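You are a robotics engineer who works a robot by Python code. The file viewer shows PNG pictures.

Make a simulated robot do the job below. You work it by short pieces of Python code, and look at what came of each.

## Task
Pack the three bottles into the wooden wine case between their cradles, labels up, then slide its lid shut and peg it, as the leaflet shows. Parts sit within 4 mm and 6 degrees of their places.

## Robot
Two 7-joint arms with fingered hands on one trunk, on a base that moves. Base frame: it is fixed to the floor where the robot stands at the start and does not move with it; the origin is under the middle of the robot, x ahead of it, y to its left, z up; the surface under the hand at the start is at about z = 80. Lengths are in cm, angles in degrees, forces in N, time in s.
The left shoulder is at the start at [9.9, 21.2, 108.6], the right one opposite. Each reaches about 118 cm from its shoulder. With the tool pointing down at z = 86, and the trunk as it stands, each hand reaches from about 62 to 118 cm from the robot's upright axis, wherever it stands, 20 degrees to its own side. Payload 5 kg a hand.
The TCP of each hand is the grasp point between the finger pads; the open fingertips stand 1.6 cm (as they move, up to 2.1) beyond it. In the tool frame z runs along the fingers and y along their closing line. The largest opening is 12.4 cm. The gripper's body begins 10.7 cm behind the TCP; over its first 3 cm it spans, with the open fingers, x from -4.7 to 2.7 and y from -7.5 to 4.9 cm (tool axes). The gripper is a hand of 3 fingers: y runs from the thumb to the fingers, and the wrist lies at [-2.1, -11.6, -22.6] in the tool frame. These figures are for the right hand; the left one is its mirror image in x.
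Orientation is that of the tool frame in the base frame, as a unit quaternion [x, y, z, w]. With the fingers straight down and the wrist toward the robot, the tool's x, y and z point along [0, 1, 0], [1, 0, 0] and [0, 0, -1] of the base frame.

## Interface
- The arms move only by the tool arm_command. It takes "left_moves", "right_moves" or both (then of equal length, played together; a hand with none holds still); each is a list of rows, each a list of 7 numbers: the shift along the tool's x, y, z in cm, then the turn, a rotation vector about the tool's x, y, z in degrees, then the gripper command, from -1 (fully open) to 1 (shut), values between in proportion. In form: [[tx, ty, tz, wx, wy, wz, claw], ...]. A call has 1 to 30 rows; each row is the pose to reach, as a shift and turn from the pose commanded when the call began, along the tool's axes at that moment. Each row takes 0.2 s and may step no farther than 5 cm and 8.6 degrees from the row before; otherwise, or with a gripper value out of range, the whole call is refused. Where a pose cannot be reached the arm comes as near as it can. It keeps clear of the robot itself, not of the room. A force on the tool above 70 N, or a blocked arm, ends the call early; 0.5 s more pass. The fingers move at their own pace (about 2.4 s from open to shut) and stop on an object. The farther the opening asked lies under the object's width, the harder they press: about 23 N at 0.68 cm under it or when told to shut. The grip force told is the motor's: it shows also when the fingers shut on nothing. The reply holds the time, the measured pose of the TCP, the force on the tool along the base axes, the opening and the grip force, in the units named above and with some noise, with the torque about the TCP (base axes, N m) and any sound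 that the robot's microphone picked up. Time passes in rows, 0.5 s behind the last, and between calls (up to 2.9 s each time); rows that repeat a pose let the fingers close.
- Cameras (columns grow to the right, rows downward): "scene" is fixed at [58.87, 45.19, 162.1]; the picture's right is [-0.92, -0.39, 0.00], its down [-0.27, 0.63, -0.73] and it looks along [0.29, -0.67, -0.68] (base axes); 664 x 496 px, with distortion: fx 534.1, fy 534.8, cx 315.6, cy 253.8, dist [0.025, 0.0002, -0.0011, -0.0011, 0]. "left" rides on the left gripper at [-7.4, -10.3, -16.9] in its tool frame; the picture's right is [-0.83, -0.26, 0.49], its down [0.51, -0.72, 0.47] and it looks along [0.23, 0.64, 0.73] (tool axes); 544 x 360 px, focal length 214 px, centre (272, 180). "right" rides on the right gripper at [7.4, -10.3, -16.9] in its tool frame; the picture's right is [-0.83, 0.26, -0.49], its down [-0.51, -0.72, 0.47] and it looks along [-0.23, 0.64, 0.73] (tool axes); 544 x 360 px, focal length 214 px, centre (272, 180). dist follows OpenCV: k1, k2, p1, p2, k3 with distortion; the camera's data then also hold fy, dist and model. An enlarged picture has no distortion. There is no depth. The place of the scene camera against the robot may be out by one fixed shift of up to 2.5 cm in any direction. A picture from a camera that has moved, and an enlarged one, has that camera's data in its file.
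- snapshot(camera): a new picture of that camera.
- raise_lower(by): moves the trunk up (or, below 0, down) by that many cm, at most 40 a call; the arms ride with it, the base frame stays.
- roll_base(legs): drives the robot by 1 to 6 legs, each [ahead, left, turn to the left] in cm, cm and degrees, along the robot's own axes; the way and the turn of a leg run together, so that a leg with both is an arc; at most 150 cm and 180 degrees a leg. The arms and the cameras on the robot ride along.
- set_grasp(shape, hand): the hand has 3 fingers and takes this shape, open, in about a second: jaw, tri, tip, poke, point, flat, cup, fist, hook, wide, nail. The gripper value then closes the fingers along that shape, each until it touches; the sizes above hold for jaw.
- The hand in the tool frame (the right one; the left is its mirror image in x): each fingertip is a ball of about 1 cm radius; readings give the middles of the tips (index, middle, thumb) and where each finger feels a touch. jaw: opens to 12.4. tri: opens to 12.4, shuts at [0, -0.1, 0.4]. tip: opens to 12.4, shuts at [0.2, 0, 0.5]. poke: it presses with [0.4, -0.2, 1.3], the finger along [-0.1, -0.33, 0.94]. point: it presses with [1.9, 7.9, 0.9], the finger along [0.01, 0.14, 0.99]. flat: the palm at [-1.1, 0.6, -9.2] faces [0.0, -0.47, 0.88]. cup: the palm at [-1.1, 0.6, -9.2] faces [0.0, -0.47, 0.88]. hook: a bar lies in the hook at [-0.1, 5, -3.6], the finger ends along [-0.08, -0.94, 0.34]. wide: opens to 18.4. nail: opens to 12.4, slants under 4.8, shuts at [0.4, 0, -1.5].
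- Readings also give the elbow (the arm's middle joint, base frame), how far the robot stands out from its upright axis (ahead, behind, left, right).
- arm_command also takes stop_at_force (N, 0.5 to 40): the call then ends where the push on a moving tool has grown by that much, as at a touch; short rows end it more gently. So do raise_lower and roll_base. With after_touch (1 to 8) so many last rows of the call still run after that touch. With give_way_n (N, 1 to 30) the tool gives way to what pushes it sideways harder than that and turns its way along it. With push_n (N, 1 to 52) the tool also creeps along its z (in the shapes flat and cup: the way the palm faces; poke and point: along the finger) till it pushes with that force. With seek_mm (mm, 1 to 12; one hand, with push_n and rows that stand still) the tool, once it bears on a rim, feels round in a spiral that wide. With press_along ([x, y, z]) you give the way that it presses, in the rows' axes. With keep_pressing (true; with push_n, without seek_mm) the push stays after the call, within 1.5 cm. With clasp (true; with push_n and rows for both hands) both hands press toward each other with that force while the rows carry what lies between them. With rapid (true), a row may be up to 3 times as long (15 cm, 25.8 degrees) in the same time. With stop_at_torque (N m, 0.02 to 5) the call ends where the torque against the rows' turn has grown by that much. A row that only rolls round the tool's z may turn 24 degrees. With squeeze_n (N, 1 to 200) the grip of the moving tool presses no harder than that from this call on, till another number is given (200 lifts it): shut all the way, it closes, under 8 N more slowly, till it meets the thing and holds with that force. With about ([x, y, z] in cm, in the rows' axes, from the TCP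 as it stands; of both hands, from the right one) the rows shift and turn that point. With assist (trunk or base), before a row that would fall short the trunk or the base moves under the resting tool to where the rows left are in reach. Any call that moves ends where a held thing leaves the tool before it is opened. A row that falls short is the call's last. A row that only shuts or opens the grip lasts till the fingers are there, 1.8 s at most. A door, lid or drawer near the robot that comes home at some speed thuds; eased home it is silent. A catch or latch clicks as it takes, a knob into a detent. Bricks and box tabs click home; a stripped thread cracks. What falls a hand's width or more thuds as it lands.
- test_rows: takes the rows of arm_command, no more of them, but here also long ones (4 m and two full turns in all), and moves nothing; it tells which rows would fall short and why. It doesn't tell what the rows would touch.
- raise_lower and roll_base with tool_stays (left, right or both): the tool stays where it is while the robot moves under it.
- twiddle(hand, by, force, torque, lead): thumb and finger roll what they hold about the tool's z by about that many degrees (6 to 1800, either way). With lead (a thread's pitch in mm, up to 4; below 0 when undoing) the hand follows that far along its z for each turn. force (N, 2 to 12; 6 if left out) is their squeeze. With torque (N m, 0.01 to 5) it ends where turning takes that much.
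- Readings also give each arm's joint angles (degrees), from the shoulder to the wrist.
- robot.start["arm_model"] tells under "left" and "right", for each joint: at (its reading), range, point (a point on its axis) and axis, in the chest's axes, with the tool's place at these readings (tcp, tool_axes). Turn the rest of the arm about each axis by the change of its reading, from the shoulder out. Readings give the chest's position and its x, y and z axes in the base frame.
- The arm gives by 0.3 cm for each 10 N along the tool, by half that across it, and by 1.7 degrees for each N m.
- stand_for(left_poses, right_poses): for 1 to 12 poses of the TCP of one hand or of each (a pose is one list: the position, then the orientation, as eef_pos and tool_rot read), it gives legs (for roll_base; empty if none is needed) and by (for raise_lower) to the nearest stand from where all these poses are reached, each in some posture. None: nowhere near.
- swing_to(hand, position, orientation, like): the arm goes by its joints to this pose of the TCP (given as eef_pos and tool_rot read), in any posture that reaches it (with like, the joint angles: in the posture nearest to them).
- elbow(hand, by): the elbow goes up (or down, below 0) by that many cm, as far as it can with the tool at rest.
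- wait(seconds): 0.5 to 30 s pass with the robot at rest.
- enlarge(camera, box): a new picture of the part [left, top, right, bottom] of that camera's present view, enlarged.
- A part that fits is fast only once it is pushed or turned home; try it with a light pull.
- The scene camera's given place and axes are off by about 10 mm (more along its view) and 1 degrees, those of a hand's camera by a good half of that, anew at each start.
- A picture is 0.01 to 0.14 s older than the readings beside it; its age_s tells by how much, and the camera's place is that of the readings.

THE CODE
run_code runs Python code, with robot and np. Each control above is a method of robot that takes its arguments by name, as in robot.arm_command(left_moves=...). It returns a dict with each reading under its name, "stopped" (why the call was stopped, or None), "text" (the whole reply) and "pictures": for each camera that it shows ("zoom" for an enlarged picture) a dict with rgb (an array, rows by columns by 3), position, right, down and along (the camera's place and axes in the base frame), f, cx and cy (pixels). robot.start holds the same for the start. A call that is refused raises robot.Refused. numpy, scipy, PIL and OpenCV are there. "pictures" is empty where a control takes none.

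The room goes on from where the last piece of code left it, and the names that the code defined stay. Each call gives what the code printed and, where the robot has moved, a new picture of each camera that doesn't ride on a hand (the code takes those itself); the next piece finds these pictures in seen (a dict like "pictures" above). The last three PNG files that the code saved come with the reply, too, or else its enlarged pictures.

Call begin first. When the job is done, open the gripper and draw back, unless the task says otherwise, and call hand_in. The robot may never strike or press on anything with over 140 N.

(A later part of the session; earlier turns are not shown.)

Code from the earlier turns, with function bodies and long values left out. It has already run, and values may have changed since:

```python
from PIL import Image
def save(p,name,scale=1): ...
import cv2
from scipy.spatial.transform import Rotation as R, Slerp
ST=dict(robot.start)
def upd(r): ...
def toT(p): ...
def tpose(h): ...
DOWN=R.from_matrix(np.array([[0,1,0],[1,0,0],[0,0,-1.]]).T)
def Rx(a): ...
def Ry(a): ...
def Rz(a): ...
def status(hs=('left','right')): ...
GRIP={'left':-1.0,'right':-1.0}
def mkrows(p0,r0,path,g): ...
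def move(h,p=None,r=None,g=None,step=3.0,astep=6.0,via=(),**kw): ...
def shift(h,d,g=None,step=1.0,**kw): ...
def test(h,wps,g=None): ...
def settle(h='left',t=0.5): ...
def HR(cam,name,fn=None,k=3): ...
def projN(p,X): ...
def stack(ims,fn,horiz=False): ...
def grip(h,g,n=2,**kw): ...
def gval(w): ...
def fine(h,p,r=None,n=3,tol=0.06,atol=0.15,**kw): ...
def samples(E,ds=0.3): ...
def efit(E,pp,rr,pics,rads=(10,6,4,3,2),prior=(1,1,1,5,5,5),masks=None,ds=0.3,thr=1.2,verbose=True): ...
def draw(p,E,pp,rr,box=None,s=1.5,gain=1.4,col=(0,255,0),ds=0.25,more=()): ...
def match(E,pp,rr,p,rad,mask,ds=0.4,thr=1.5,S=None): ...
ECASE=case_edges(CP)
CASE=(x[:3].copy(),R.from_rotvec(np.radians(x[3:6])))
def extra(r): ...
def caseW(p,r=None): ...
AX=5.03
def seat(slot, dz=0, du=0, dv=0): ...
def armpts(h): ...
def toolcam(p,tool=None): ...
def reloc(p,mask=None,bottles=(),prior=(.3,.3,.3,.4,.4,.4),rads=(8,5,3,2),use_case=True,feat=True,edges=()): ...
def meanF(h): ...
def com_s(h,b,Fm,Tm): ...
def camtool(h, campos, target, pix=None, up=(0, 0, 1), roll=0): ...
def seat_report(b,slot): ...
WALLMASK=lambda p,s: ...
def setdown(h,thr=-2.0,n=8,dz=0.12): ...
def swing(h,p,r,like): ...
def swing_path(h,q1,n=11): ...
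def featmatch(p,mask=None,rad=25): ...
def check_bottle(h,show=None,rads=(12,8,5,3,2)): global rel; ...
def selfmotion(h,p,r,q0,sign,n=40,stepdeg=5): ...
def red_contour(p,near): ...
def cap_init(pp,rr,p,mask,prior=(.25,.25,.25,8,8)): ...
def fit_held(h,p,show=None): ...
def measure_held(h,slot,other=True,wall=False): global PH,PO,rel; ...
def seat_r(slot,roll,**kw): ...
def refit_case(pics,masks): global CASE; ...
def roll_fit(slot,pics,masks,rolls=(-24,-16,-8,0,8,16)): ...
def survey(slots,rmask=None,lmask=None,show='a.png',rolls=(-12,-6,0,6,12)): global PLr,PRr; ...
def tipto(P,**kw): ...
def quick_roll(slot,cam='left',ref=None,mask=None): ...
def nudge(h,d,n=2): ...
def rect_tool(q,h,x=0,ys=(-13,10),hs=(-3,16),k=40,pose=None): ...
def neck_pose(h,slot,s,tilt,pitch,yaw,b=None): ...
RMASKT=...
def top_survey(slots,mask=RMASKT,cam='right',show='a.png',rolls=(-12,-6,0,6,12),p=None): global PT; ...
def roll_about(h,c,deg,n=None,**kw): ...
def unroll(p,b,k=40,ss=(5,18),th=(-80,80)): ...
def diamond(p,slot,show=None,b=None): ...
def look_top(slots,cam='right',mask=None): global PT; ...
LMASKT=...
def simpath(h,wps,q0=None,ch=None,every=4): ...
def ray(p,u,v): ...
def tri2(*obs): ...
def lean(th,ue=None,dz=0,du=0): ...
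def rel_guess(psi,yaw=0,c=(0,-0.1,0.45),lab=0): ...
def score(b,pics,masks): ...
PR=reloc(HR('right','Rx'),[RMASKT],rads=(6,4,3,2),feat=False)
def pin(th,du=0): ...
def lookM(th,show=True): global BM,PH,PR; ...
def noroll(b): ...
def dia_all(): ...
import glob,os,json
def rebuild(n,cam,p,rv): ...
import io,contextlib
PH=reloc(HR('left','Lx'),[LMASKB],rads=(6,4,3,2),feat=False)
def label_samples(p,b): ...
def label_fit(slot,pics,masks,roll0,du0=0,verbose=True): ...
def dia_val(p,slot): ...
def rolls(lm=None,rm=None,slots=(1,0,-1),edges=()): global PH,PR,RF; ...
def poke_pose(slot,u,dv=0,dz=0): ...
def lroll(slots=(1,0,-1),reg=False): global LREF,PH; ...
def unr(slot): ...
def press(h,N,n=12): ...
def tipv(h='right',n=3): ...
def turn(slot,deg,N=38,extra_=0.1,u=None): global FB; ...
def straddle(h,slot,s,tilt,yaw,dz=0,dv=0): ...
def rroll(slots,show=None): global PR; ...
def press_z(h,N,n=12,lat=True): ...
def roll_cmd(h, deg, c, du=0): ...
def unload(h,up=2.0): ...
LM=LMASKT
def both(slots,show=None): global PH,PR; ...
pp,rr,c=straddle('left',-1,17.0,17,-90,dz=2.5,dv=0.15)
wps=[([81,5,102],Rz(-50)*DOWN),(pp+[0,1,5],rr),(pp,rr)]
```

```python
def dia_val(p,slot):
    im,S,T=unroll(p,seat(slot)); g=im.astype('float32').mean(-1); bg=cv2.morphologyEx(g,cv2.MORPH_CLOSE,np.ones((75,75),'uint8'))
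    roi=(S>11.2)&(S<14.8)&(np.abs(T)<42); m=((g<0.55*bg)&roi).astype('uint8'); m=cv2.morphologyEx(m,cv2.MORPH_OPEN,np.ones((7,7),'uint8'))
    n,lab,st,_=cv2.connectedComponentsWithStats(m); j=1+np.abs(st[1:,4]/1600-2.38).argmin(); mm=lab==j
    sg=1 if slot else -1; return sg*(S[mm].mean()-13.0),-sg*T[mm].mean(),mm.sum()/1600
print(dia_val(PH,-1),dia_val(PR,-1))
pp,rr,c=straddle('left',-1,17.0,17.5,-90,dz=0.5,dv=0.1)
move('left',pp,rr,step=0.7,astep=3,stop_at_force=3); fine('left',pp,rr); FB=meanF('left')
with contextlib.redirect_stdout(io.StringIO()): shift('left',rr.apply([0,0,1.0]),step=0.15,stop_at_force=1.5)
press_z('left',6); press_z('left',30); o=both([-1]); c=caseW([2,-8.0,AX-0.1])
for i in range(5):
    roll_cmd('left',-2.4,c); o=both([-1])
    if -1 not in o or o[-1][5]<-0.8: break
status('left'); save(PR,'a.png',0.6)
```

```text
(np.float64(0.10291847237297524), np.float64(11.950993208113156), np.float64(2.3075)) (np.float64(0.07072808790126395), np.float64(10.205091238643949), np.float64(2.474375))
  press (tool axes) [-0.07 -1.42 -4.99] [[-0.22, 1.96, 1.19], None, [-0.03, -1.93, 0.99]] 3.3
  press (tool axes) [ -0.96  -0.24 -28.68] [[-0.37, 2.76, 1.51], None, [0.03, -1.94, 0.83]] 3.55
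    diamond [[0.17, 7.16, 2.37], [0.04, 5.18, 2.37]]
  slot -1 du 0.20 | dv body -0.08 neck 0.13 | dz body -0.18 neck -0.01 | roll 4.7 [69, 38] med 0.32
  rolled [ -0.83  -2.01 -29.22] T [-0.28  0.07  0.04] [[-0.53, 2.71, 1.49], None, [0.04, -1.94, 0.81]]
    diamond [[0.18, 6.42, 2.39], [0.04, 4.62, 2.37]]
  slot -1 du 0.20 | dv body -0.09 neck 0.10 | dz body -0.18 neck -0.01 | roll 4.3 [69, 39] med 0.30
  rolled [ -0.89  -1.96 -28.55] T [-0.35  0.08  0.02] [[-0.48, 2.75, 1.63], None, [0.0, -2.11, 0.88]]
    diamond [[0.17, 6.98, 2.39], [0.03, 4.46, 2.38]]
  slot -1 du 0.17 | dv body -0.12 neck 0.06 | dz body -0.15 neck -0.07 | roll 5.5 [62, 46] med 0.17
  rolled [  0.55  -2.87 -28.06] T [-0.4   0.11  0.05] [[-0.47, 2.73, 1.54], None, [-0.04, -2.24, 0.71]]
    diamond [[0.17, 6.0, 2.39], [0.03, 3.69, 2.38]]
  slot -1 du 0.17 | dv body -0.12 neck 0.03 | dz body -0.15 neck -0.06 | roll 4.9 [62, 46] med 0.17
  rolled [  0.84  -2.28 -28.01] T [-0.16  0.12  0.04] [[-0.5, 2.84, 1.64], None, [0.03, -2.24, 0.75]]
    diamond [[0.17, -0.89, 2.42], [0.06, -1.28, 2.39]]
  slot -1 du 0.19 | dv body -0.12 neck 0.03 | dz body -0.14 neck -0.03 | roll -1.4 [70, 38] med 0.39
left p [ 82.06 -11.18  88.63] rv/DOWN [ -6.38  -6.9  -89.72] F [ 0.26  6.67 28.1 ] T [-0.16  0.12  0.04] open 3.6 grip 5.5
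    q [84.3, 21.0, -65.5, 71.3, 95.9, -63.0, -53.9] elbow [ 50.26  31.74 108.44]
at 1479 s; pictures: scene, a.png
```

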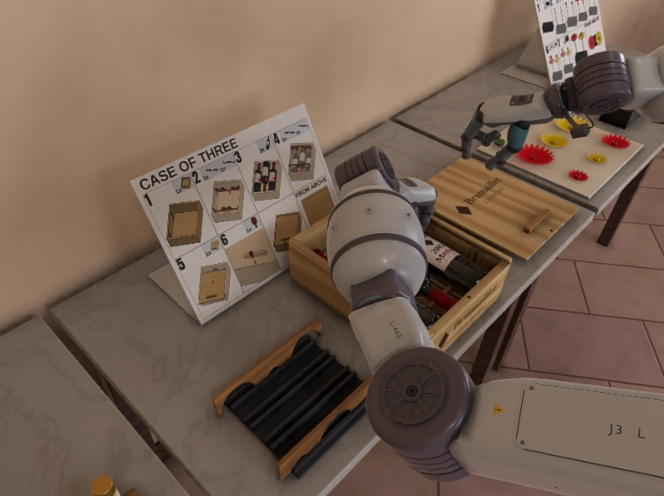

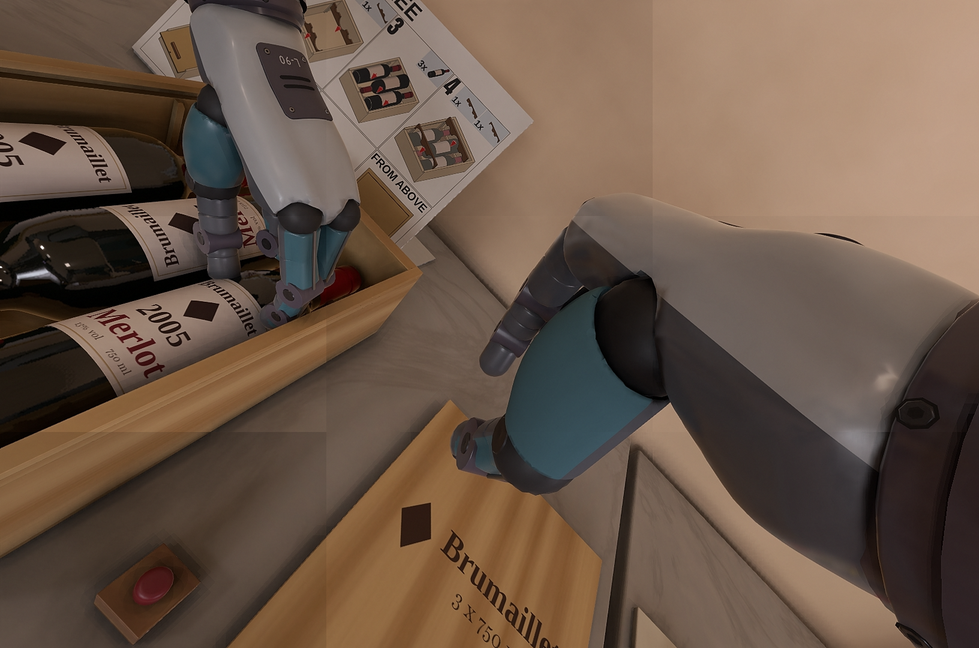

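```python
unload('left')
if ST['stopped']: shift('left',tpose('left')[1].apply([0,0,-2]),step=0.7)
shift('left',[0,2,3],step=1)
move('left',[88,-3.75,97],Rz(-90)*DOWN); move('right',[80,-24,100],Ry(-15)*Rz(20)*DOWN); settle(); o=both([1,0,-1],True)
```

```text
>> stopped in row 5 (left hand): the held thing left the tool; the commanded pose is now the measured one
STOPPED: stopped in row 5 (left hand): the held thing left the tool; the commanded pose is now the measured one
    diamond [[0.13, -11.47, 2.44], [0.07, -11.6, 2.36]]
  slot  1 du 0.15 | dv body -0.17 neck -0.25 | dz body -0.11 neck -0.04 | roll -8.1 [86, 61] med 0.55
    diamond [[0.18, -11.96, 2.46], [0.15, -11.82, 2.38]]
  slot  0 du 0.12 | dv body -0.10 neck -0.11 | dz body -0.11 neck 0.05 | roll -9.5 [62, 82] med 0.34
    diamond [[0.11, -3.25, 2.42], [0.1, -3.69, 2.4]]
  slot -1 du 0.12 | dv body -0.13 neck -0.07 | dz body 0.04 neck -0.12 | roll -2.1 [78, 84] med 0.41
at 1494 s; pictures: scene, a.png, b.png
```

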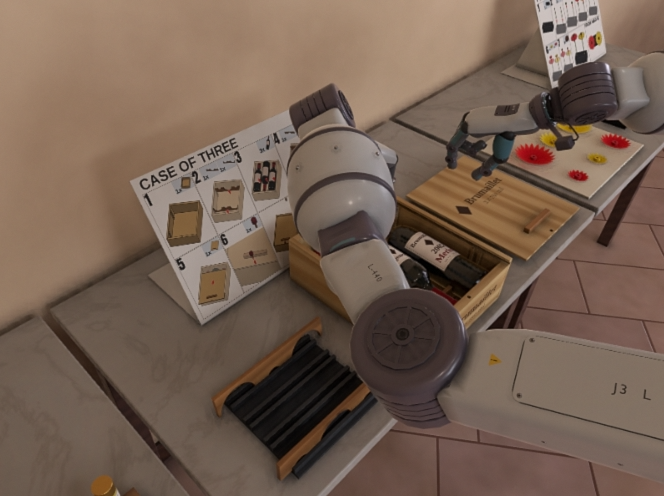

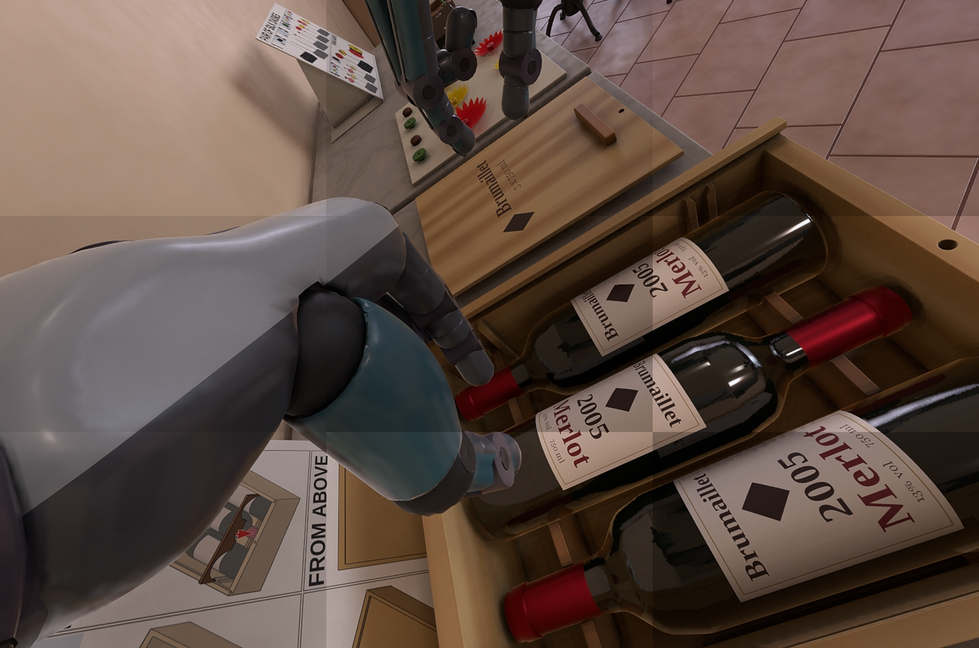

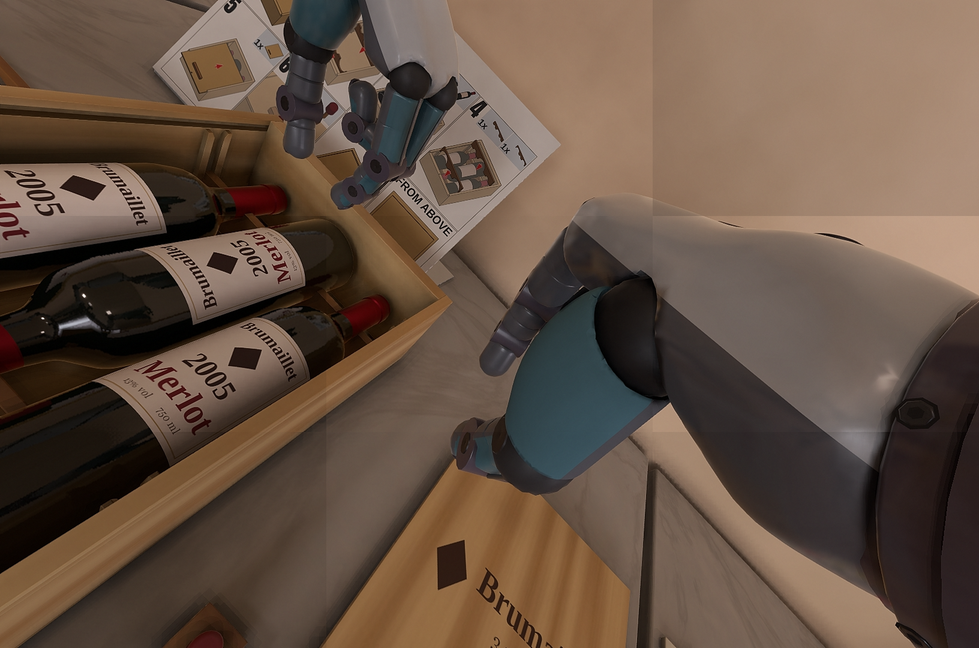

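```python
fs=sorted(glob.glob('pics/*.png'),key=lambda f:int(os.path.basename(f).split('_')[0])); idx=[(int(os.path.basename(f).split('_')[0]),os.path.basename(f)[:-4].split('_')[1]) for f in fs]
rs=[i for i,c in idx if c=='right'][-7:-1]; print(rs)
pose_=(np.array([80,-28.5,100.]),(Ry(-15)*Rz(20)).as_rotvec(degrees=True)); ims=[]
for n in rs:
    q=rebuild(n,'right',*pose_)
    with contextlib.redirect_stdout(io.StringIO()): q=reloc(q,[RMASKT],rads=(14,10,6,4,3,2),feat=False)
    print(n,[np.round(dia_val(q,s),2).tolist() for s in (1,-1)])
    im,S,T=unroll(q,seat(1)); im=im.copy(); im[:,im.shape[1]//2]=(0,255,0); ims.append(Image.fromarray(im).resize((206,260)))
stack(ims,'a.png',True)
```

```text
[2657, 2704, 2726, 2748, 2770, 2792]
2657 [[0.06, -1.16, 2.4], [0.05, 10.19, 2.47]]
2704 [[0.54, -14.86, 1.95], [0.52, 2.76, 2.19]]
2726 [[0.61, -14.88, 1.95], [0.61, 2.25, 2.18]]
2748 [[0.52, -11.54, 2.07], [0.54, 3.0, 2.24]]
2770 [[0.4, -14.88, 1.95], [0.37, 1.35, 2.2]]
2792 [[0.47, -12.97, 2.1], [0.49, -2.58, 2.28]]
at 1494 s; pictures: a.png
```

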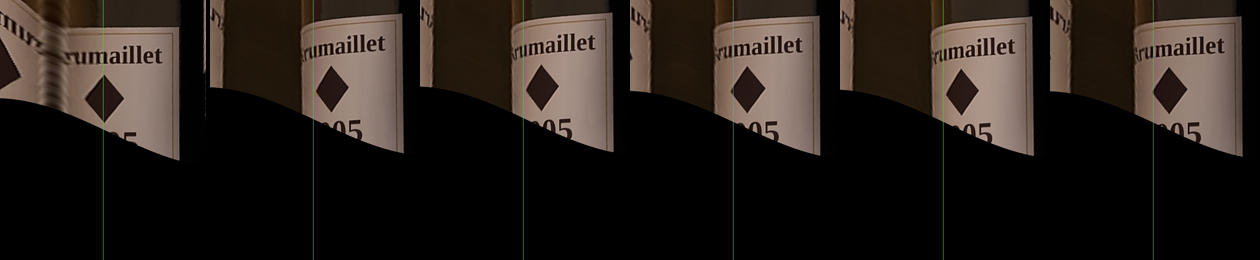

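```python
ims=[]
for n in rs:
    best=None
    for dz in ((0,0,0),(0,0,0.8),(-0.5,0,0.8),(0,0.5,0.8),(0,-0.5,0.8),(-0.8,0,1.5)):
        q=rebuild(n,'right',pose_[0]+dz,pose_[1]) if best is None else toolcam(q0,(pose_[0]+dz,R.from_rotvec(pose_[1],degrees=True)*DOWN))
        if best is None: q0=q
        with contextlib.redirect_stdout(io.StringIO()): q=reloc(q,[RMASKT],rads=(14,8,4,2),feat=False,prior=(1,1,1,.6,.6,.6))
        S=samples(ECASE,0.5); i_,m,nn,w=match(None,*CASE,q,2,[RMASKT],S=S,thr=4); d=np.einsum('ij,ij->i',projN(q,CASE[0]+CASE[1].apply(S[i_,:3]))-m,nn); sc=np.exp(-d*d).sum()
        if best is None or sc>best[0]: best=(sc,q)
    q=best[1]; print(n,round(best[0]),q['tool_true'][0],[np.round(dia_val(q,s),2).tolist() for s in (1,-1)])
    im,S,T=unroll(q,seat(1)); im=im.copy(); im[:,im.shape[1]//2]=(0,255,0); ims.append(Image.fromarray(im).resize((206,260)))
stack(ims,'a.png',True)
```

```text
2657 291 [ 79.82 -28.77 100.28] [[0.09, -1.07, 2.4], [0.08, 10.21, 2.47]]
2704 294 [ 79.55 -28.65 100.51] [[0.07, -5.98, 2.35], [0.05, 5.18, 2.36]]
2726 296 [ 79.55 -28.63 100.54] [[0.07, -5.94, 2.35], [0.05, 4.62, 2.38]]
2748 298 [ 79.52 -28.65 100.53] [[0.06, -5.92, 2.35], [0.04, 4.43, 2.37]]
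2770 304 [ 79.53 -28.64 100.53] [[0.04, -5.94, 2.35], [0.03, 3.71, 2.38]]
2792 320 [ 79.53 -28.66 100.52] [[0.05, -7.64, 2.35], [0.05, -1.29, 2.39]]
at 1494 s; pictures: a.png
```

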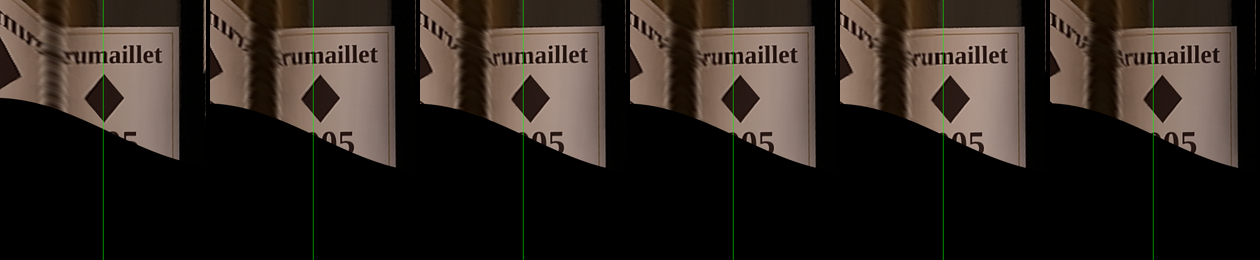

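```python
def slow(h,d,n,rot=None):
    r0=tpose(h)[1]; d=r0.inv().apply(np.array(d,float)); ts=np.r_[0.5-0.5*np.cos(np.pi*np.arange(1,n+1)/n),1,1][-30:]
    r=upd(robot.arm_command(**{h+'_moves':[list(map(float,d*t))+[0,0,0,GRIP[h]] for t in ts]})); extra(r)
def press_slow(h,N,n=8,side=0):
    for i in range(n):
        r=tpose(h)[1]; F_=r.inv().apply(meanF(h)-FB)
        if abs(-F_[2]-N)<max(1.2,0.06*N) and abs(F_[1]-side)<2.0: break
        d=np.array([np.clip(F_[0]*0.03,-.1,.1),np.clip((F_[1]-side)*0.035,-.1,.1),np.clip((N+F_[2])*0.033,-.4,.4)]); slow(h,r.apply(d),int(np.clip(np.linalg.norm(d)/0.018,4,26)))
    print('  press (tool axes)',F_,ST[h+'_touch'],ST[h+'_opening'])
def roll_slow(h,deg,c):
    p0,r0=tpose(h); n=int(np.ceil(abs(deg)/0.2)); rows=mkrows(p0,r0,[(c+Rx(-deg*t).apply(p0-c),Rx(-deg*t)*r0) for t in list(np.arange(1,n+1)/n)+[1,1]],GRIP[h])
    r=upd(robot.arm_command(**{h+'_moves':rows})); extra(r); print('  rolled',tpose(h)[1].inv().apply(meanF(h)-FB),'T',toT(ST[h+'_ft_torque']))
def unload_slow(h):
    for i in range(7):
        r=tpose(h)[1]; f=r.inv().apply(meanF(h)-FB)
        if np.linalg.norm(f)<1.2: break
        d=f*[0.03,0.035,0.033]; d*=min(1,0.4/np.linalg.norm(d)); d[2]-=0.04; slow(h,r.apply(d),int(np.clip(np.linalg.norm(d)/0.016,8,26)))
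    slow(h,tpose(h)[1].apply([0,0,-0.4]),12)
    shift(h,tpose(h)[1].apply([0,0,-2]),step=0.7)
    if ST['stopped']: shift(h,tpose(h)[1].apply([0,0,-2]),step=0.7)
move('left',[80,21,100],Ry(-15)*Rz(-20)*DOWN,via=[([86,10,103],Rz(-60)*DOWN)])
pp,rr,c=straddle('right',1,17.0,-17,90,dz=0.5,dv=-0.15)
move('right',pp,rr,via=[([80,-8,102],Rz(50)*DOWN),(pp+[0,-1.5,6],rr),(pp+[0,-.4,1.5],rr)],step=2,stop_at_force=4); fine('right',pp,rr); FB=meanF('right')
with contextlib.redirect_stdout(io.StringIO()): shift('right',rr.apply([0,0,1.0]),step=0.06,stop_at_force=1.2)
press_slow('right',6); press_slow('right',30); o=both([1]); c=caseW([2,8.05,AX-0.1])
for i in range(6):
    roll_slow('right',2.0,c); o=both([1])
    if 1 not in o or o[1][5]>1.0: break
status('right'); save(PH,'a.png',0.6)
```

```text
press (tool axes) [ 0.08  1.04 -4.83] [[0.07, 2.24, 1.25], None, [0.02, -2.44, 1.31]] 3.24
  press (tool axes) [  0.24  -0.07 -29.19] [[0.19, 2.26, 1.07], None, [-0.05, -2.44, 1.14]] 3.29
    diamond [[-0.1, -8.98, 2.42], [0.18, -11.38, 2.37]]
  slot  1 du -0.02 | dv body -0.08 neck -0.02 | dz body -0.16 neck -0.00 | roll -8.4 [74, 31] med 0.23
  rolled [ -0.29  -0.44 -28.24] T [0.13 0.03 0.05]
    diamond [[-0.09, -7.38, 2.41], [0.18, -9.69, 2.39]]
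  slot  1 du -0.01 | dv body 0.03 neck 0.11 | dz body -0.02 neck -0.03 | roll -9.5 [61, 33] med 0.24
  rolled [ -0.24  -0.82 -27.16] T [ 0.09  0.02 -0.02]
    diamond [[-0.14, -4.85, 2.39], [0.17, -6.37, 2.41]]
  slot  1 du -0.12 | dv body -0.16 neck 0.25 | dz body 0.28 neck -0.27 | roll -6.8 [42, 38] med 0.39
  rolled [ -1.67  -1.16 -28.96] T [ 0.19  0.01 -0.03]
    diamond [[-0.14, -3.81, 2.38], [0.16, -5.13, 2.42]]
  slot  1 du -0.00 | dv body -0.15 neck 0.19 | dz body 0.03 neck -0.32 | roll -3.0 [27, 38] med 0.25
  rolled [  0.72  -4.52 -29.83] T [ 0.22  0.05 -0.03]
    diamond [[-0.01, -2.76, 2.4], [0.17, -3.97, 2.43]]
  slot  1 du 0.03 | dv body 0.05 neck 0.11 | dz body -0.07 neck 0.09 | roll -3.9 [51, 38] med 0.12
  rolled [  1.23  -4.07 -28.47] T [ 0.1   0.01 -0.05]
    diamond [[0.13, 2.9, 2.38], [0.18, 1.82, 2.48]]
  slot  1 du 0.20 | dv body 0.07 neck -0.09 | dz body -0.14 neck 0.08 | roll 2.6 [49, 56] med 0.44
right p [82.01  4.39 88.84] rv/DOWN [ 5.35 -5.95 89.75] F [-1.64 -6.99 27.7 ] T [ 0.1   0.01 -0.05] open 3.28 grip 0.0
    q [88.4, 21.9, -72.1, 71.3, 99.9, -60.0, -53.3] elbow [ 51.24 -39.65 110.37]
at 1584 s; pictures: scene, a.png
```

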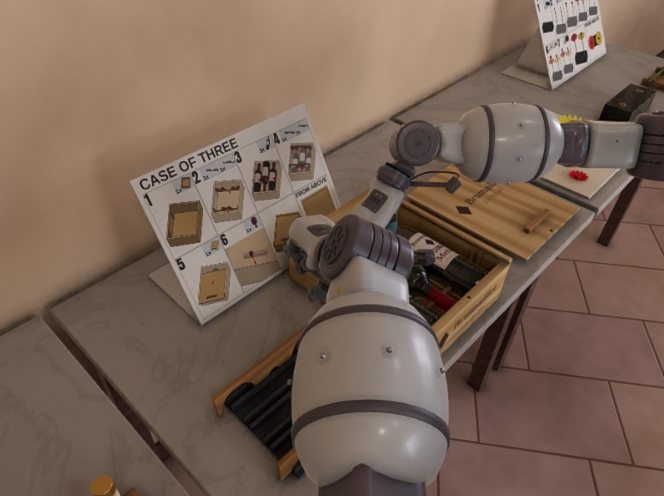

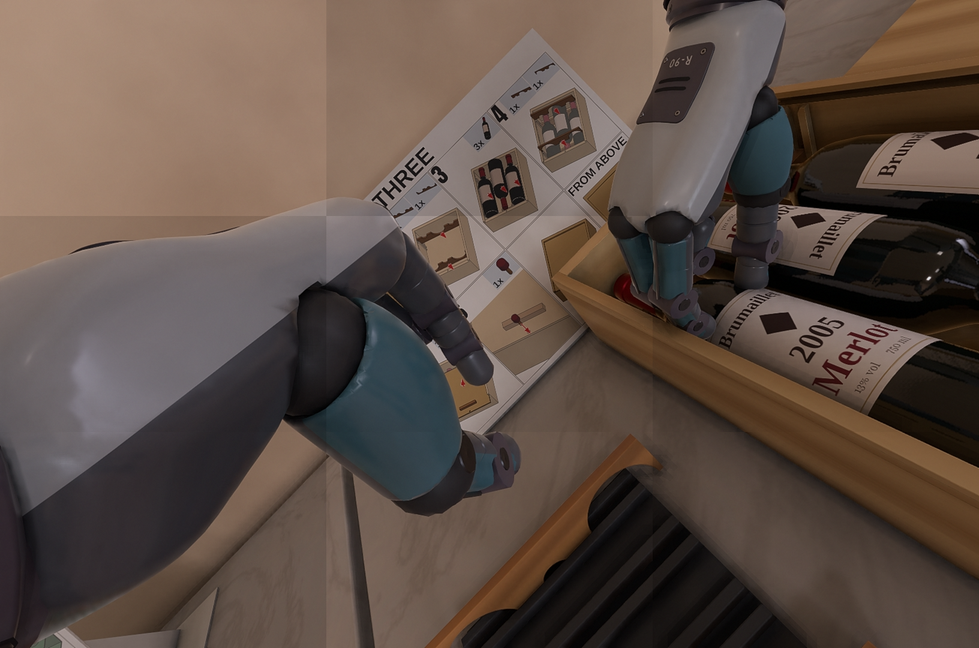

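```python
unload_slow('right'); shift('right',[0,-2,4],step=1)
def view3():
    move('right',[80,-24,100],Ry(-15)*Rz(20)*DOWN,via=[([81,-12,102],Rz(55)*DOWN)])
    move('left',[88,-3.75,97],Rz(-90)*DOWN,via=[([86,10,103],Rz(-60)*DOWN)]); settle()
view3(); o=both([1,0,-1],True)
```

```text
diamond [[-0.0, 7.91, 2.4], [0.04, 3.39, 2.5]]
  slot  1 du 0.04 | dv body 0.01 neck 0.11 | dz body -0.09 neck -0.07 | roll 4.8 [79, 52] med 0.22
    diamond [[0.21, -4.64, 2.31], [0.17, -9.36, 2.42]]
  slot  0 du 0.25 | dv body 0.13 neck 0.08 | dz body -0.22 neck -0.14 | roll -8.1 [68, 82] med 0.19
    diamond [[0.11, -5.88, 2.31], [0.04, -8.77, 2.43]]
  slot -1 du 0.12 | dv body 0.03 neck 0.14 | dz body -0.07 neck -0.18 | roll -9.1 [76, 67] med 0.25
at 1639 s; pictures: scene, a.png, b.png
```

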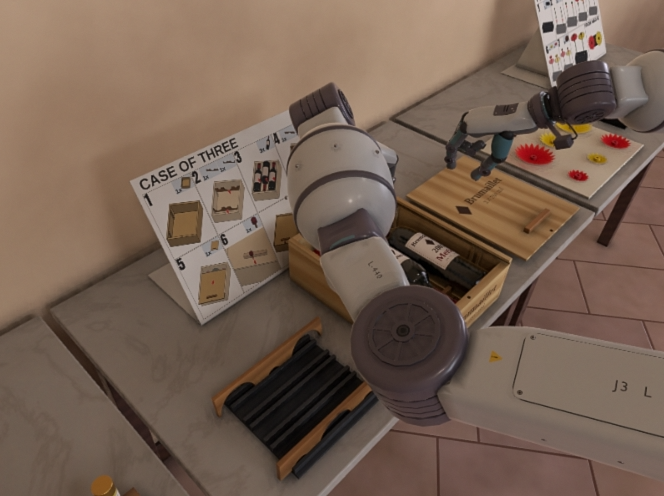

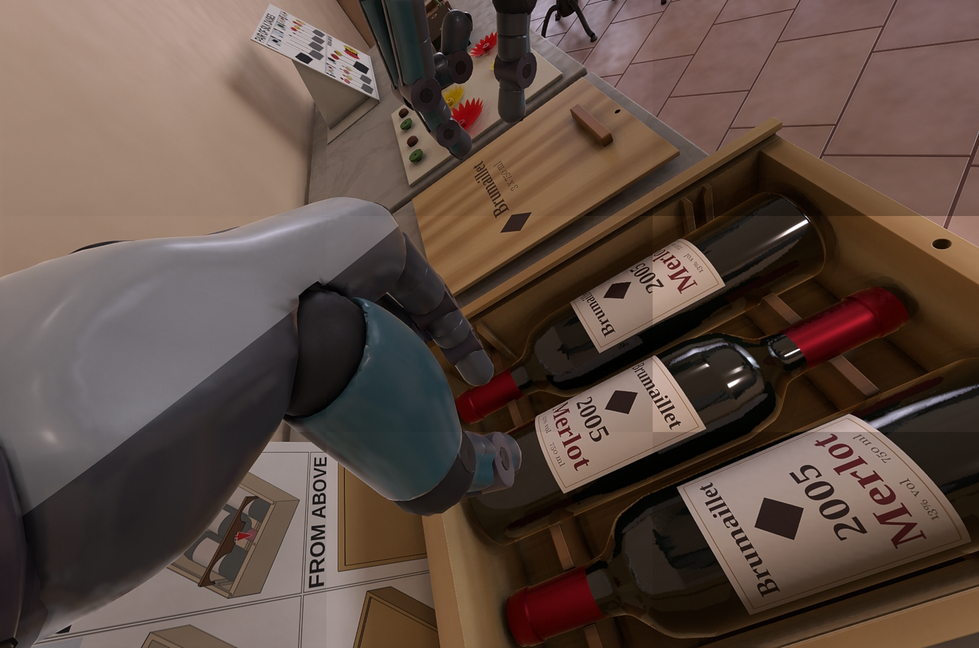

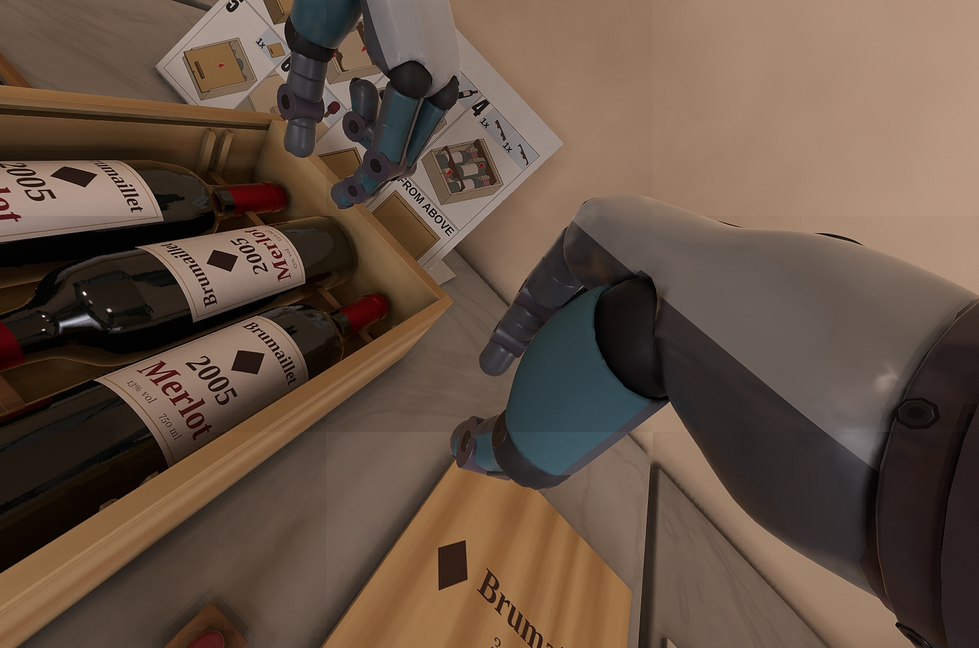

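```python
def press_w(h,N,Fv=0,n=8,tolv=1.3):
    for i in range(n):
        F_=meanF(h)-FB
        if abs(F_[2]-N)<max(1.2,0.07*N) and abs(F_[1]-Fv)<tolv: break
        d=np.array([np.clip(F_[0]*0.03,-.1,.1),np.clip((F_[1]-Fv)*0.05,-.15,.15),-np.clip((N-F_[2])*0.033,-.3,.3)]); slow(h,d,int(np.clip(np.linalg.norm(d)/0.018,4,26)))
    print('  press',F_,ST[h+'_touch'],ST[h+'_opening'])
def unload_w(h):
    for i in range(8):
        F_=meanF(h)-FB
        if np.linalg.norm(F_)<1.2: break
        d=F_*[0.03,0.045,0.033]; d*=min(1,0.3/np.linalg.norm(d)); d[2]+=0.04; slow(h,d,int(np.clip(np.linalg.norm(d)/0.016,8,26)))
    slow(h,tpose(h)[1].apply([0,0,-0.4]),12)
    shift(h,tpose(h)[1].apply([0,0,-2]),step=0.7)
    if ST['stopped']: shift(h,tpose(h)[1].apply([0,0,-2]),step=0.7)
def dia3():
    o={}
    for p in (PH,PR):
        for s in (1,0,-1):
            try:
                v=dia_val(p,s)
                if abs(v[2]-2.38)<.13: o[p['cam'][0]+str(s)]=round(float(v[1]),1)
            except Exception: pass
    print('    diamonds',o); return o
move('right',[80,-28.5,100],Ry(-15)*Rz(20)*DOWN)
pp,rr,c=straddle('left',-1,17.0,8.5,-90,dz=0.6,dv=0.12)
move('left',pp,rr,via=[(pp+[0,1,6],rr),(pp+[0,.3,2],rr)],step=1.5,stop_at_force=4); fine('left',pp,rr); FB=meanF('left'); o=both([-1]); dia3()
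with contextlib.redirect_stdout(io.StringIO()): shift('left',rr.apply([0,0,1.1]),step=0.06,stop_at_force=1.2)
press_w('left',6); press_w('left',27,-1); o=both([-1]); dia3(); c=caseW([2,-7.9,AX-0.1])
for i in range(6):
    roll_slow('left',1.8,c); press_w('left',27,-1,n=2,tolv=2.5); o=both([-1]); dia3()
    if -1 not in o or o[-1][5]>-0.8: break
status('left'); save(PR,'a.png',0.6)
```

```text
diamond [[0.13, -6.87, 2.28], [0.02, -9.03, 2.42]]
  slot -1 du 0.15 | dv body 0.07 neck 0.10 | dz body -0.17 neck -0.13 | roll -10.8 [67, 68] med 0.22
    diamonds {'l0': -7.7, 'l-1': -6.9, 'r1': 2.9, 'r-1': -9.0}
  press [0.91 0.21 5.21] [[-0.07, 2.12, 1.0], None, [0.05, -2.1, 1.02]] 3.51
  press [ 0.27 -1.2  25.17] [[-0.22, 2.35, 1.05], None, [-0.01, -2.23, 0.93]] 3.43
    diamond [[0.36, 10.37, 1.75], [0.01, -8.98, 2.43]]
  slot -1 du 0.02 | dv body -0.13 neck -0.07 | dz body 0.10 neck -0.09 | roll -9.1 [63] med 0.12
    diamonds {'r1': 5.1, 'r-1': -9.0}
  rolled [ -0.41   5.33 -24.31] T [-0.09  0.01  0.  ]
  press [-0.97 -0.18 25.84] [[-0.18, 2.28, 1.0], None, [0.03, -2.08, 1.02]] 3.1
    diamond [[0.12, -4.37, 2.21], [0.06, -7.53, 2.42]]
  slot -1 du 0.14 | dv body 0.08 neck 0.17 | dz body -0.08 neck -0.18 | roll -8.8 [68, 50] med 0.28
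    diamonds {'l0': -6.3, 'r1': 5.2, 'r-1': -7.5}
  rolled [ -0.35   6.6  -26.09] T [-0.03  0.03 -0.03]
  press [-0.31 -1.9  25.54] [[-0.24, 2.22, 1.07], None, [0.01, -2.24, 0.92]] 3.33
    diamond [[0.13, -3.22, 2.18], [0.09, -6.53, 2.43]]
  slot -1 du 0.20 | dv body 0.11 neck 0.19 | dz body -0.13 neck -0.21 | roll -7.4 [52] med 0.20
    diamonds {'l0': -5.8, 'r1': 5.3, 'r-1': -6.5}
  rolled [ -1.     8.2  -24.99] T [-0.08  0.07 -0.01]
  press [-1.25 -2.17 26.32] [[-0.2, 2.19, 0.95], None, [0.0, -2.15, 0.95]] 3.25
    diamond [[0.13, -1.29, 2.18], [0.01, -4.37, 2.45]]
  slot -1 du 0.11 | dv body 0.16 neck 0.21 | dz body -0.12 neck -0.18 | roll -5.8 [52] med 0.21
    diamonds {'l0': -5.7, 'r1': 5.2, 'r-1': -4.4}
  rolled [  1.89   7.92 -25.15] T [0.15 0.02 0.04]
  press [ 1.38 -1.09 26.73] [[-0.1, 2.15, 0.86], None, [-0.07, -2.2, 0.91]] 3.33
    diamond [[0.13, -1.36, 2.18], [0.02, -3.48, 2.46]]
  slot -1 du 0.13 | dv body 0.15 neck 0.16 | dz body -0.12 neck -0.15 | roll -4.5 [50] med 0.18
    diamonds {'l0': -7.7, 'r1': 5.3, 'r-1': -3.5}
  rolled [  0.79   9.97 -23.53] T [-0.18  0.02  0.04]
  press [-0.25 -1.77 25.97] [[-0.18, 2.14, 1.13], None, [0.01, -2.38, 0.88]] 3.1
    diamond [[0.12, 3.54, 2.18], [-0.02, 0.91, 2.48]]
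  slot -1 du 0.08 | dv body 0.19 neck 0.17 | dz body -0.12 neck -0.16 | roll -0.6 [52] med 0.19
    diamonds {'r1': 8.6, 'r-1': 0.9}
left p [ 81.97 -10.35  88.26] rv/DOWN [-13.91 -14.79 -89.16] F [-0.06 -2.28 26.3 ] T [-0.28  0.07  0.02] open 3.1 grip 0.0
    q [79.1, 22.6, -59.2, 71.1, 102.4, -61.3, -62.4] elbow [ 47.68  33.01 105.14]
at 1722 s; pictures: scene, a.png
```

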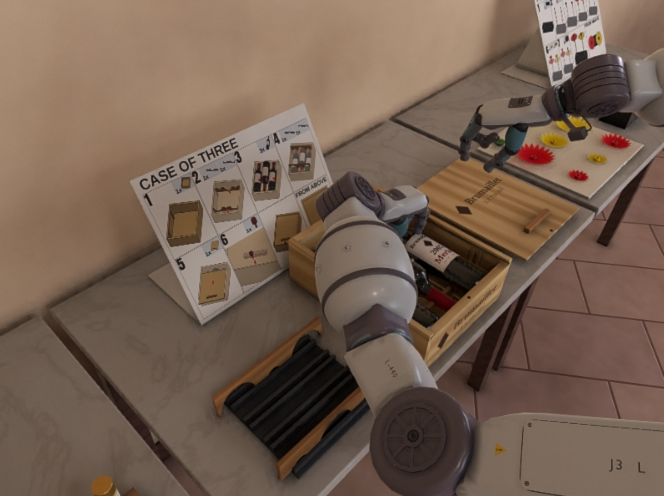

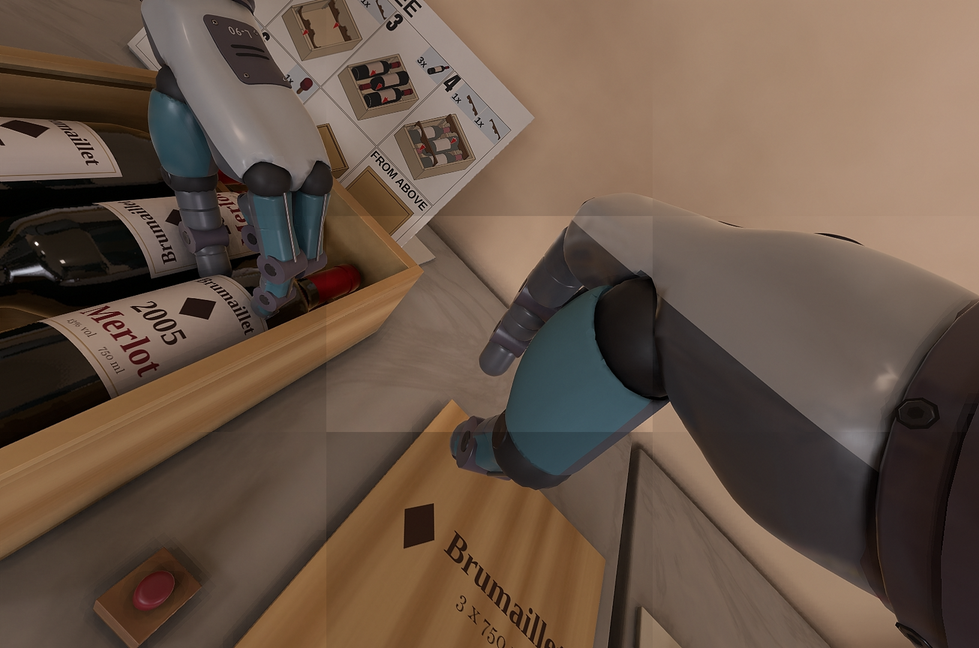

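```python
unload_w('left'); shift('left',[0,2,3],step=1)
move('left',[88,-3.75,97],Rz(-90)*DOWN); move('right',[80,-24,100],Ry(-15)*Rz(20)*DOWN); settle(); o=both([1,0,-1],False); dia3(); save(PH,'a.png',0.5)
```

```text
diamond [[-0.07, 15.34, 2.44], [0.01, 10.68, 2.55]]
  slot  1 du -0.03 | dv body -0.08 neck -0.06 | dz body 0.06 neck 0.21 | roll 16.2 [56] med 0.22
    diamond [[0.25, -3.89, 2.3], [0.24, -8.87, 2.43]]
  slot  0 du 0.28 | dv body 0.13 neck 0.11 | dz body -0.26 neck -0.09 | roll -7.4 [67, 71] med 0.20
    diamond [[0.04, 1.61, 2.34], [0.02, -0.73, 2.44]]
  slot -1 du 0.06 | dv body 0.09 neck 0.12 | dz body -0.01 neck -0.13 | roll -1.2 [78, 84] med 0.21
    diamonds {'l1': 15.3, 'l0': -3.9, 'l-1': 1.6, 'r0': -8.9, 'r-1': -0.7}
at 1773 s; pictures: scene, a.png
```

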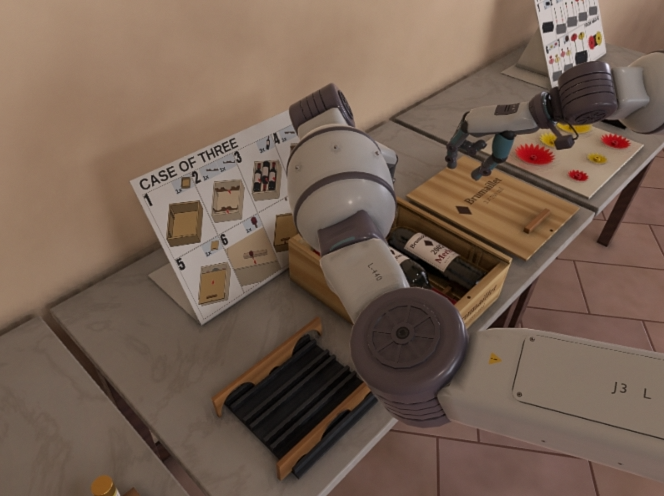

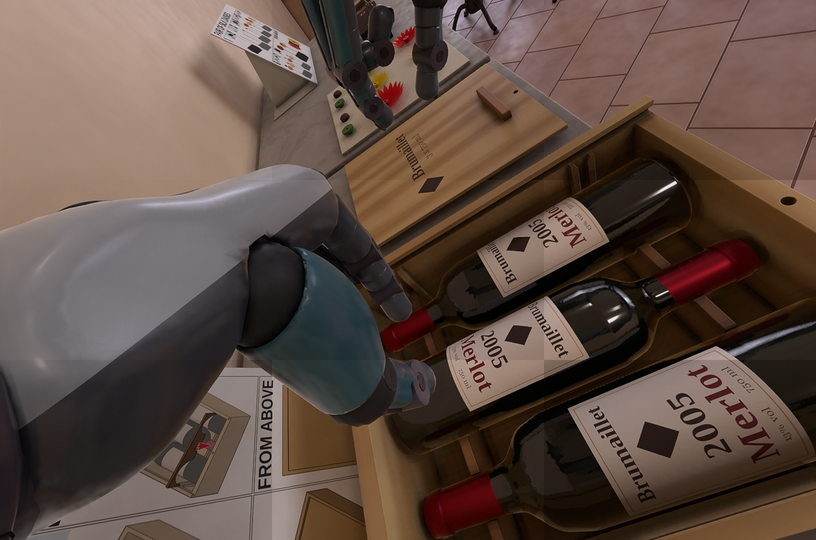

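```python
for p,mk in ((PH,LM),(PR,RMASKT)):
    print(p['cam'],p['tool_true'][0]-p['tool'][0],(p['tool_true'][1]*p['tool'][1].inv()).as_rotvec(degrees=True))
```

```text
left [-0.12  0.16  0.13] [-0.91 -0.41  0.4 ]
right [-0.16 -0.28  0.1 ] [ 0.02  0.2  -0.1 ]
at 1773 s; pictures: none, as the robot has not moved
```

```python
settle(); pl=HR('left','Lx'); pr=HR('right','Rx')
for pics,mk in (([pl],[[LM]]),([pr],[[RMASKT]]),([pl,pr],[[LM],[RMASKT]])):
    c_=efit(ECASE,*CASE,pics,masks=mk,rads=(8,6,4,3,2),prior=(.5,.5,.1,.01,.01,1),ds=0.5); print('   moved',c_[0]-CASE[0],(c_[1]*CASE[1].inv()).as_rotvec(degrees=True))
draw(pl,ECASE,*c_,s=1.0).save('a.png'); draw(pr,ECASE,*c_,s=1.0).save('b.png')
```

```text
fit [79.74 -3.57 79.85] rv [ 0.83  0.46 -0.25] n [377] med 0.2
   moved [ 0.    0.18 -0.05] [ 0.88  0.4  -0.4 ]
fit [79.94 -3.48 79.78] rv [-0.05 -0.14  0.24] n [494] med 0.16
   moved [ 0.19  0.27 -0.12] [-0.  -0.2  0.1]
fit [79.81 -3.53 79.86] rv [-0.2  -0.03  0.22] n [376, 489] med 0.31
   moved [ 0.07  0.22 -0.04] [-0.16 -0.09  0.08]
at 1773 s; pictures: scene, a.png, b.png
```

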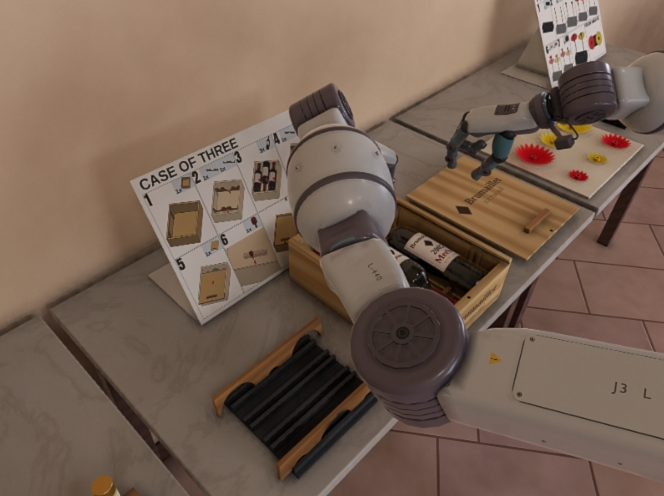

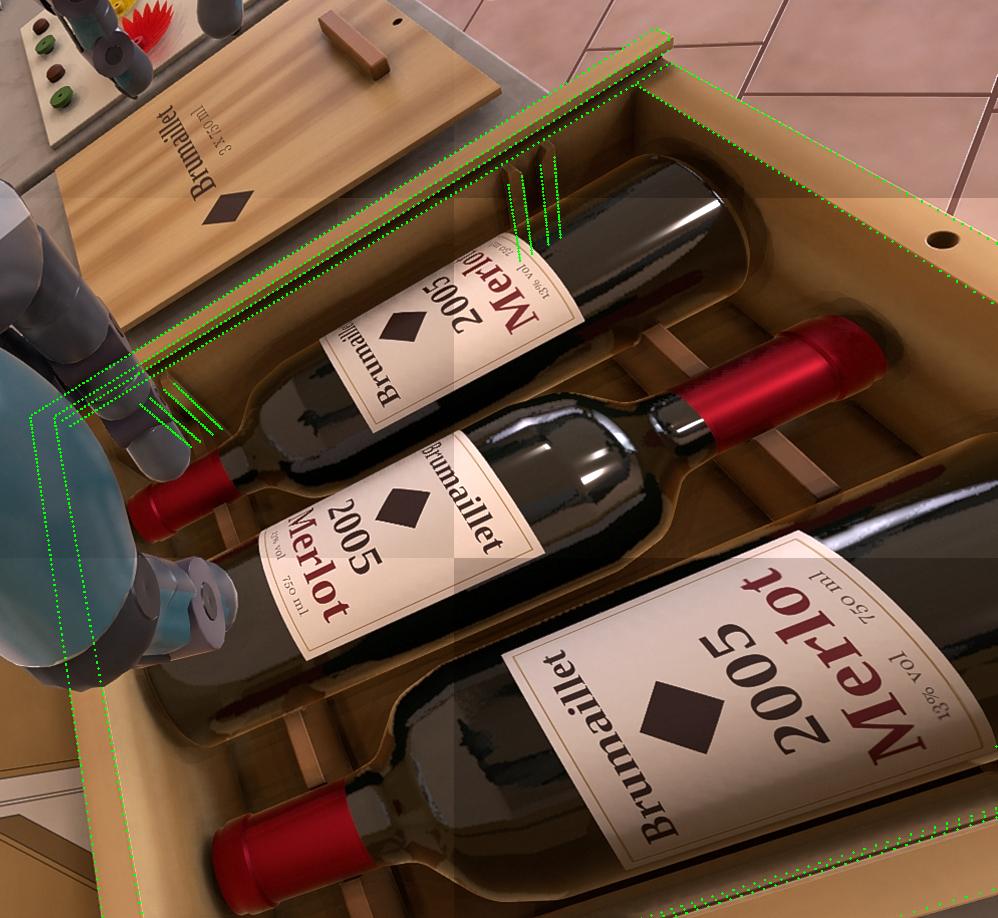

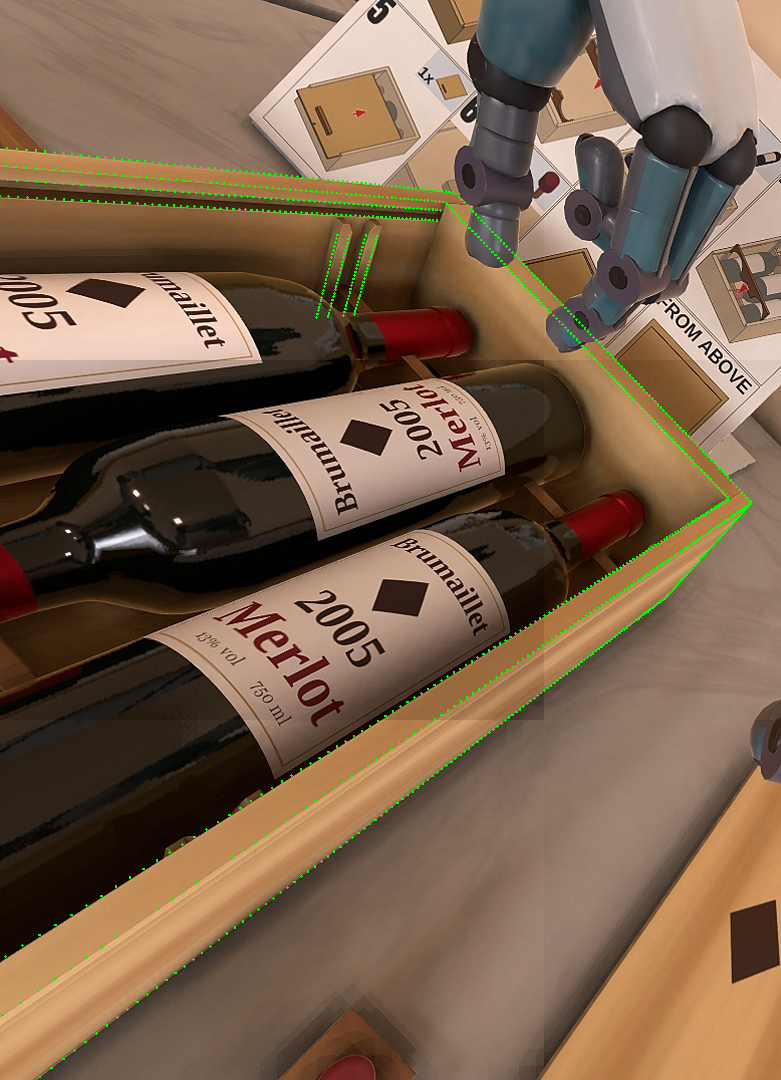

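```python
CASE=(np.array([79.81,-3.54,79.9]),Rz(0.2))
def both(slots,show=None,cams=('left','right')):
    global PH,PR
    pr=(.25,.25,.25,.2,.2,.2); ps=[]
    with contextlib.redirect_stdout(io.StringIO()):
        if 'left' in cams: PH=reloc(HR('left','Lx'),[LM],rads=(6,4,3,2),feat=False,prior=pr); ps.append((PH,LM))
        if 'right' in cams: PR=reloc(HR('right','Rx'),[RMASKT],rads=(6,4,3,2),feat=False,prior=pr); ps.append((PR,RMASKT))
    out={}
    for s in slots:
        d=[]
        for p,m in ps:
            try: d.append(dia_val(p,s))
            except Exception: d.append((0,0,0))
        ok=[i for i,x in enumerate(d) if abs(x[2]-2.38)<.2]; print('    diamond',np.round(d,2).tolist())
        if ok: out[s]=label_fit(s,[ps[i][0] for i in ok],[[ps[i][1]] for i in ok],np.mean([d[i][1] for i in ok]),np.mean([d[i][0] for i in ok]))[0]
    if show: save(PH,'a.png',0.6); save(PR,'b.png',0.6)
    return out
o=both([1,0,-1])
pp,rr,c=straddle('left',1,17.0,-8,-90,dz=3,dv=0.08)
move('left',pp,rr,via=[(pp+[0,0,4],rr)],step=2,stop_at_force=4)
move('right',[76,-20,100],Ry(-30)*DOWN); upd(robot.set_grasp(shape='poke',hand='right')); GRIP['right']=-1
ph,rh=poke_pose(-1,-3,dv=0.1,dz=0.5)
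move('right',ph,rh,via=[(ph+[0,0,5],rh)],step=1.5,stop_at_force=4); fine('right',ph,rh); settle(); status(); armpts('right')
o=both([1,-1],True)
```

```text
diamond [[0.03, 12.05, 2.43], [0.01, 10.65, 2.55]]
  slot  1 du 0.06 | dv body 0.20 neck 0.12 | dz body -0.08 neck -0.10 | roll 10.0 [86, 54] med 0.26
    diamond [[0.28, -7.11, 2.33], [0.23, -8.86, 2.43]]
  slot  0 du 0.23 | dv body 0.04 neck 0.10 | dz body -0.11 neck 0.03 | roll -9.1 [80, 82] med 0.30
    diamond [[0.03, 0.34, 2.32], [0.01, -0.72, 2.44]]
  slot -1 du 0.04 | dv body 0.08 neck 0.18 | dz body 0.03 neck -0.11 | roll -2.2 [78, 84] med 0.43
left p [81.91  3.35 92.1 ] rv/DOWN [  5.82   6.52 -89.74] F [ 1.36  0.65 -1.3 ] T [0. 0. 0.] open 3.01 grip 0.0
    q [91.0, 30.6, -69.6, 77.2, 91.9, -74.9, -49.6] elbow [ 49.41  39.   114.13]
right p [ 75.68 -11.78  90.25] rv/DOWN [ -0.36 -33.21   0.49] F [ 0.18 -0.46  0.4 ] T [-0.01 -0.01  0.02] open 0.0 grip 0.0
    q [68.2, 42.9, -73.0, 119.3, -13.2, -72.6, 80.8] elbow [ 36.75 -54.51 103.25]
right elbow [ 36. -55. 103.] wrist [ 53.7 -13.8 102.9] bulge [ 47.8 -30.8 102.2] j6 axis [ 0.34 -0.15  0.93]
    diamond [[0.05, 11.38, 2.4], [-0.05, 10.68, 2.53]]
  slot  1 du 0.08 | dv body 0.13 neck -0.00 | dz body -0.08 neck -0.07 | roll 10.4 [83, 70] med 0.36
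    diamond [[-0.27, -0.95, 2.89], [1.02, -10.41, 2.14]]
at 1792 s; pictures: scene, a.png, b.png
```

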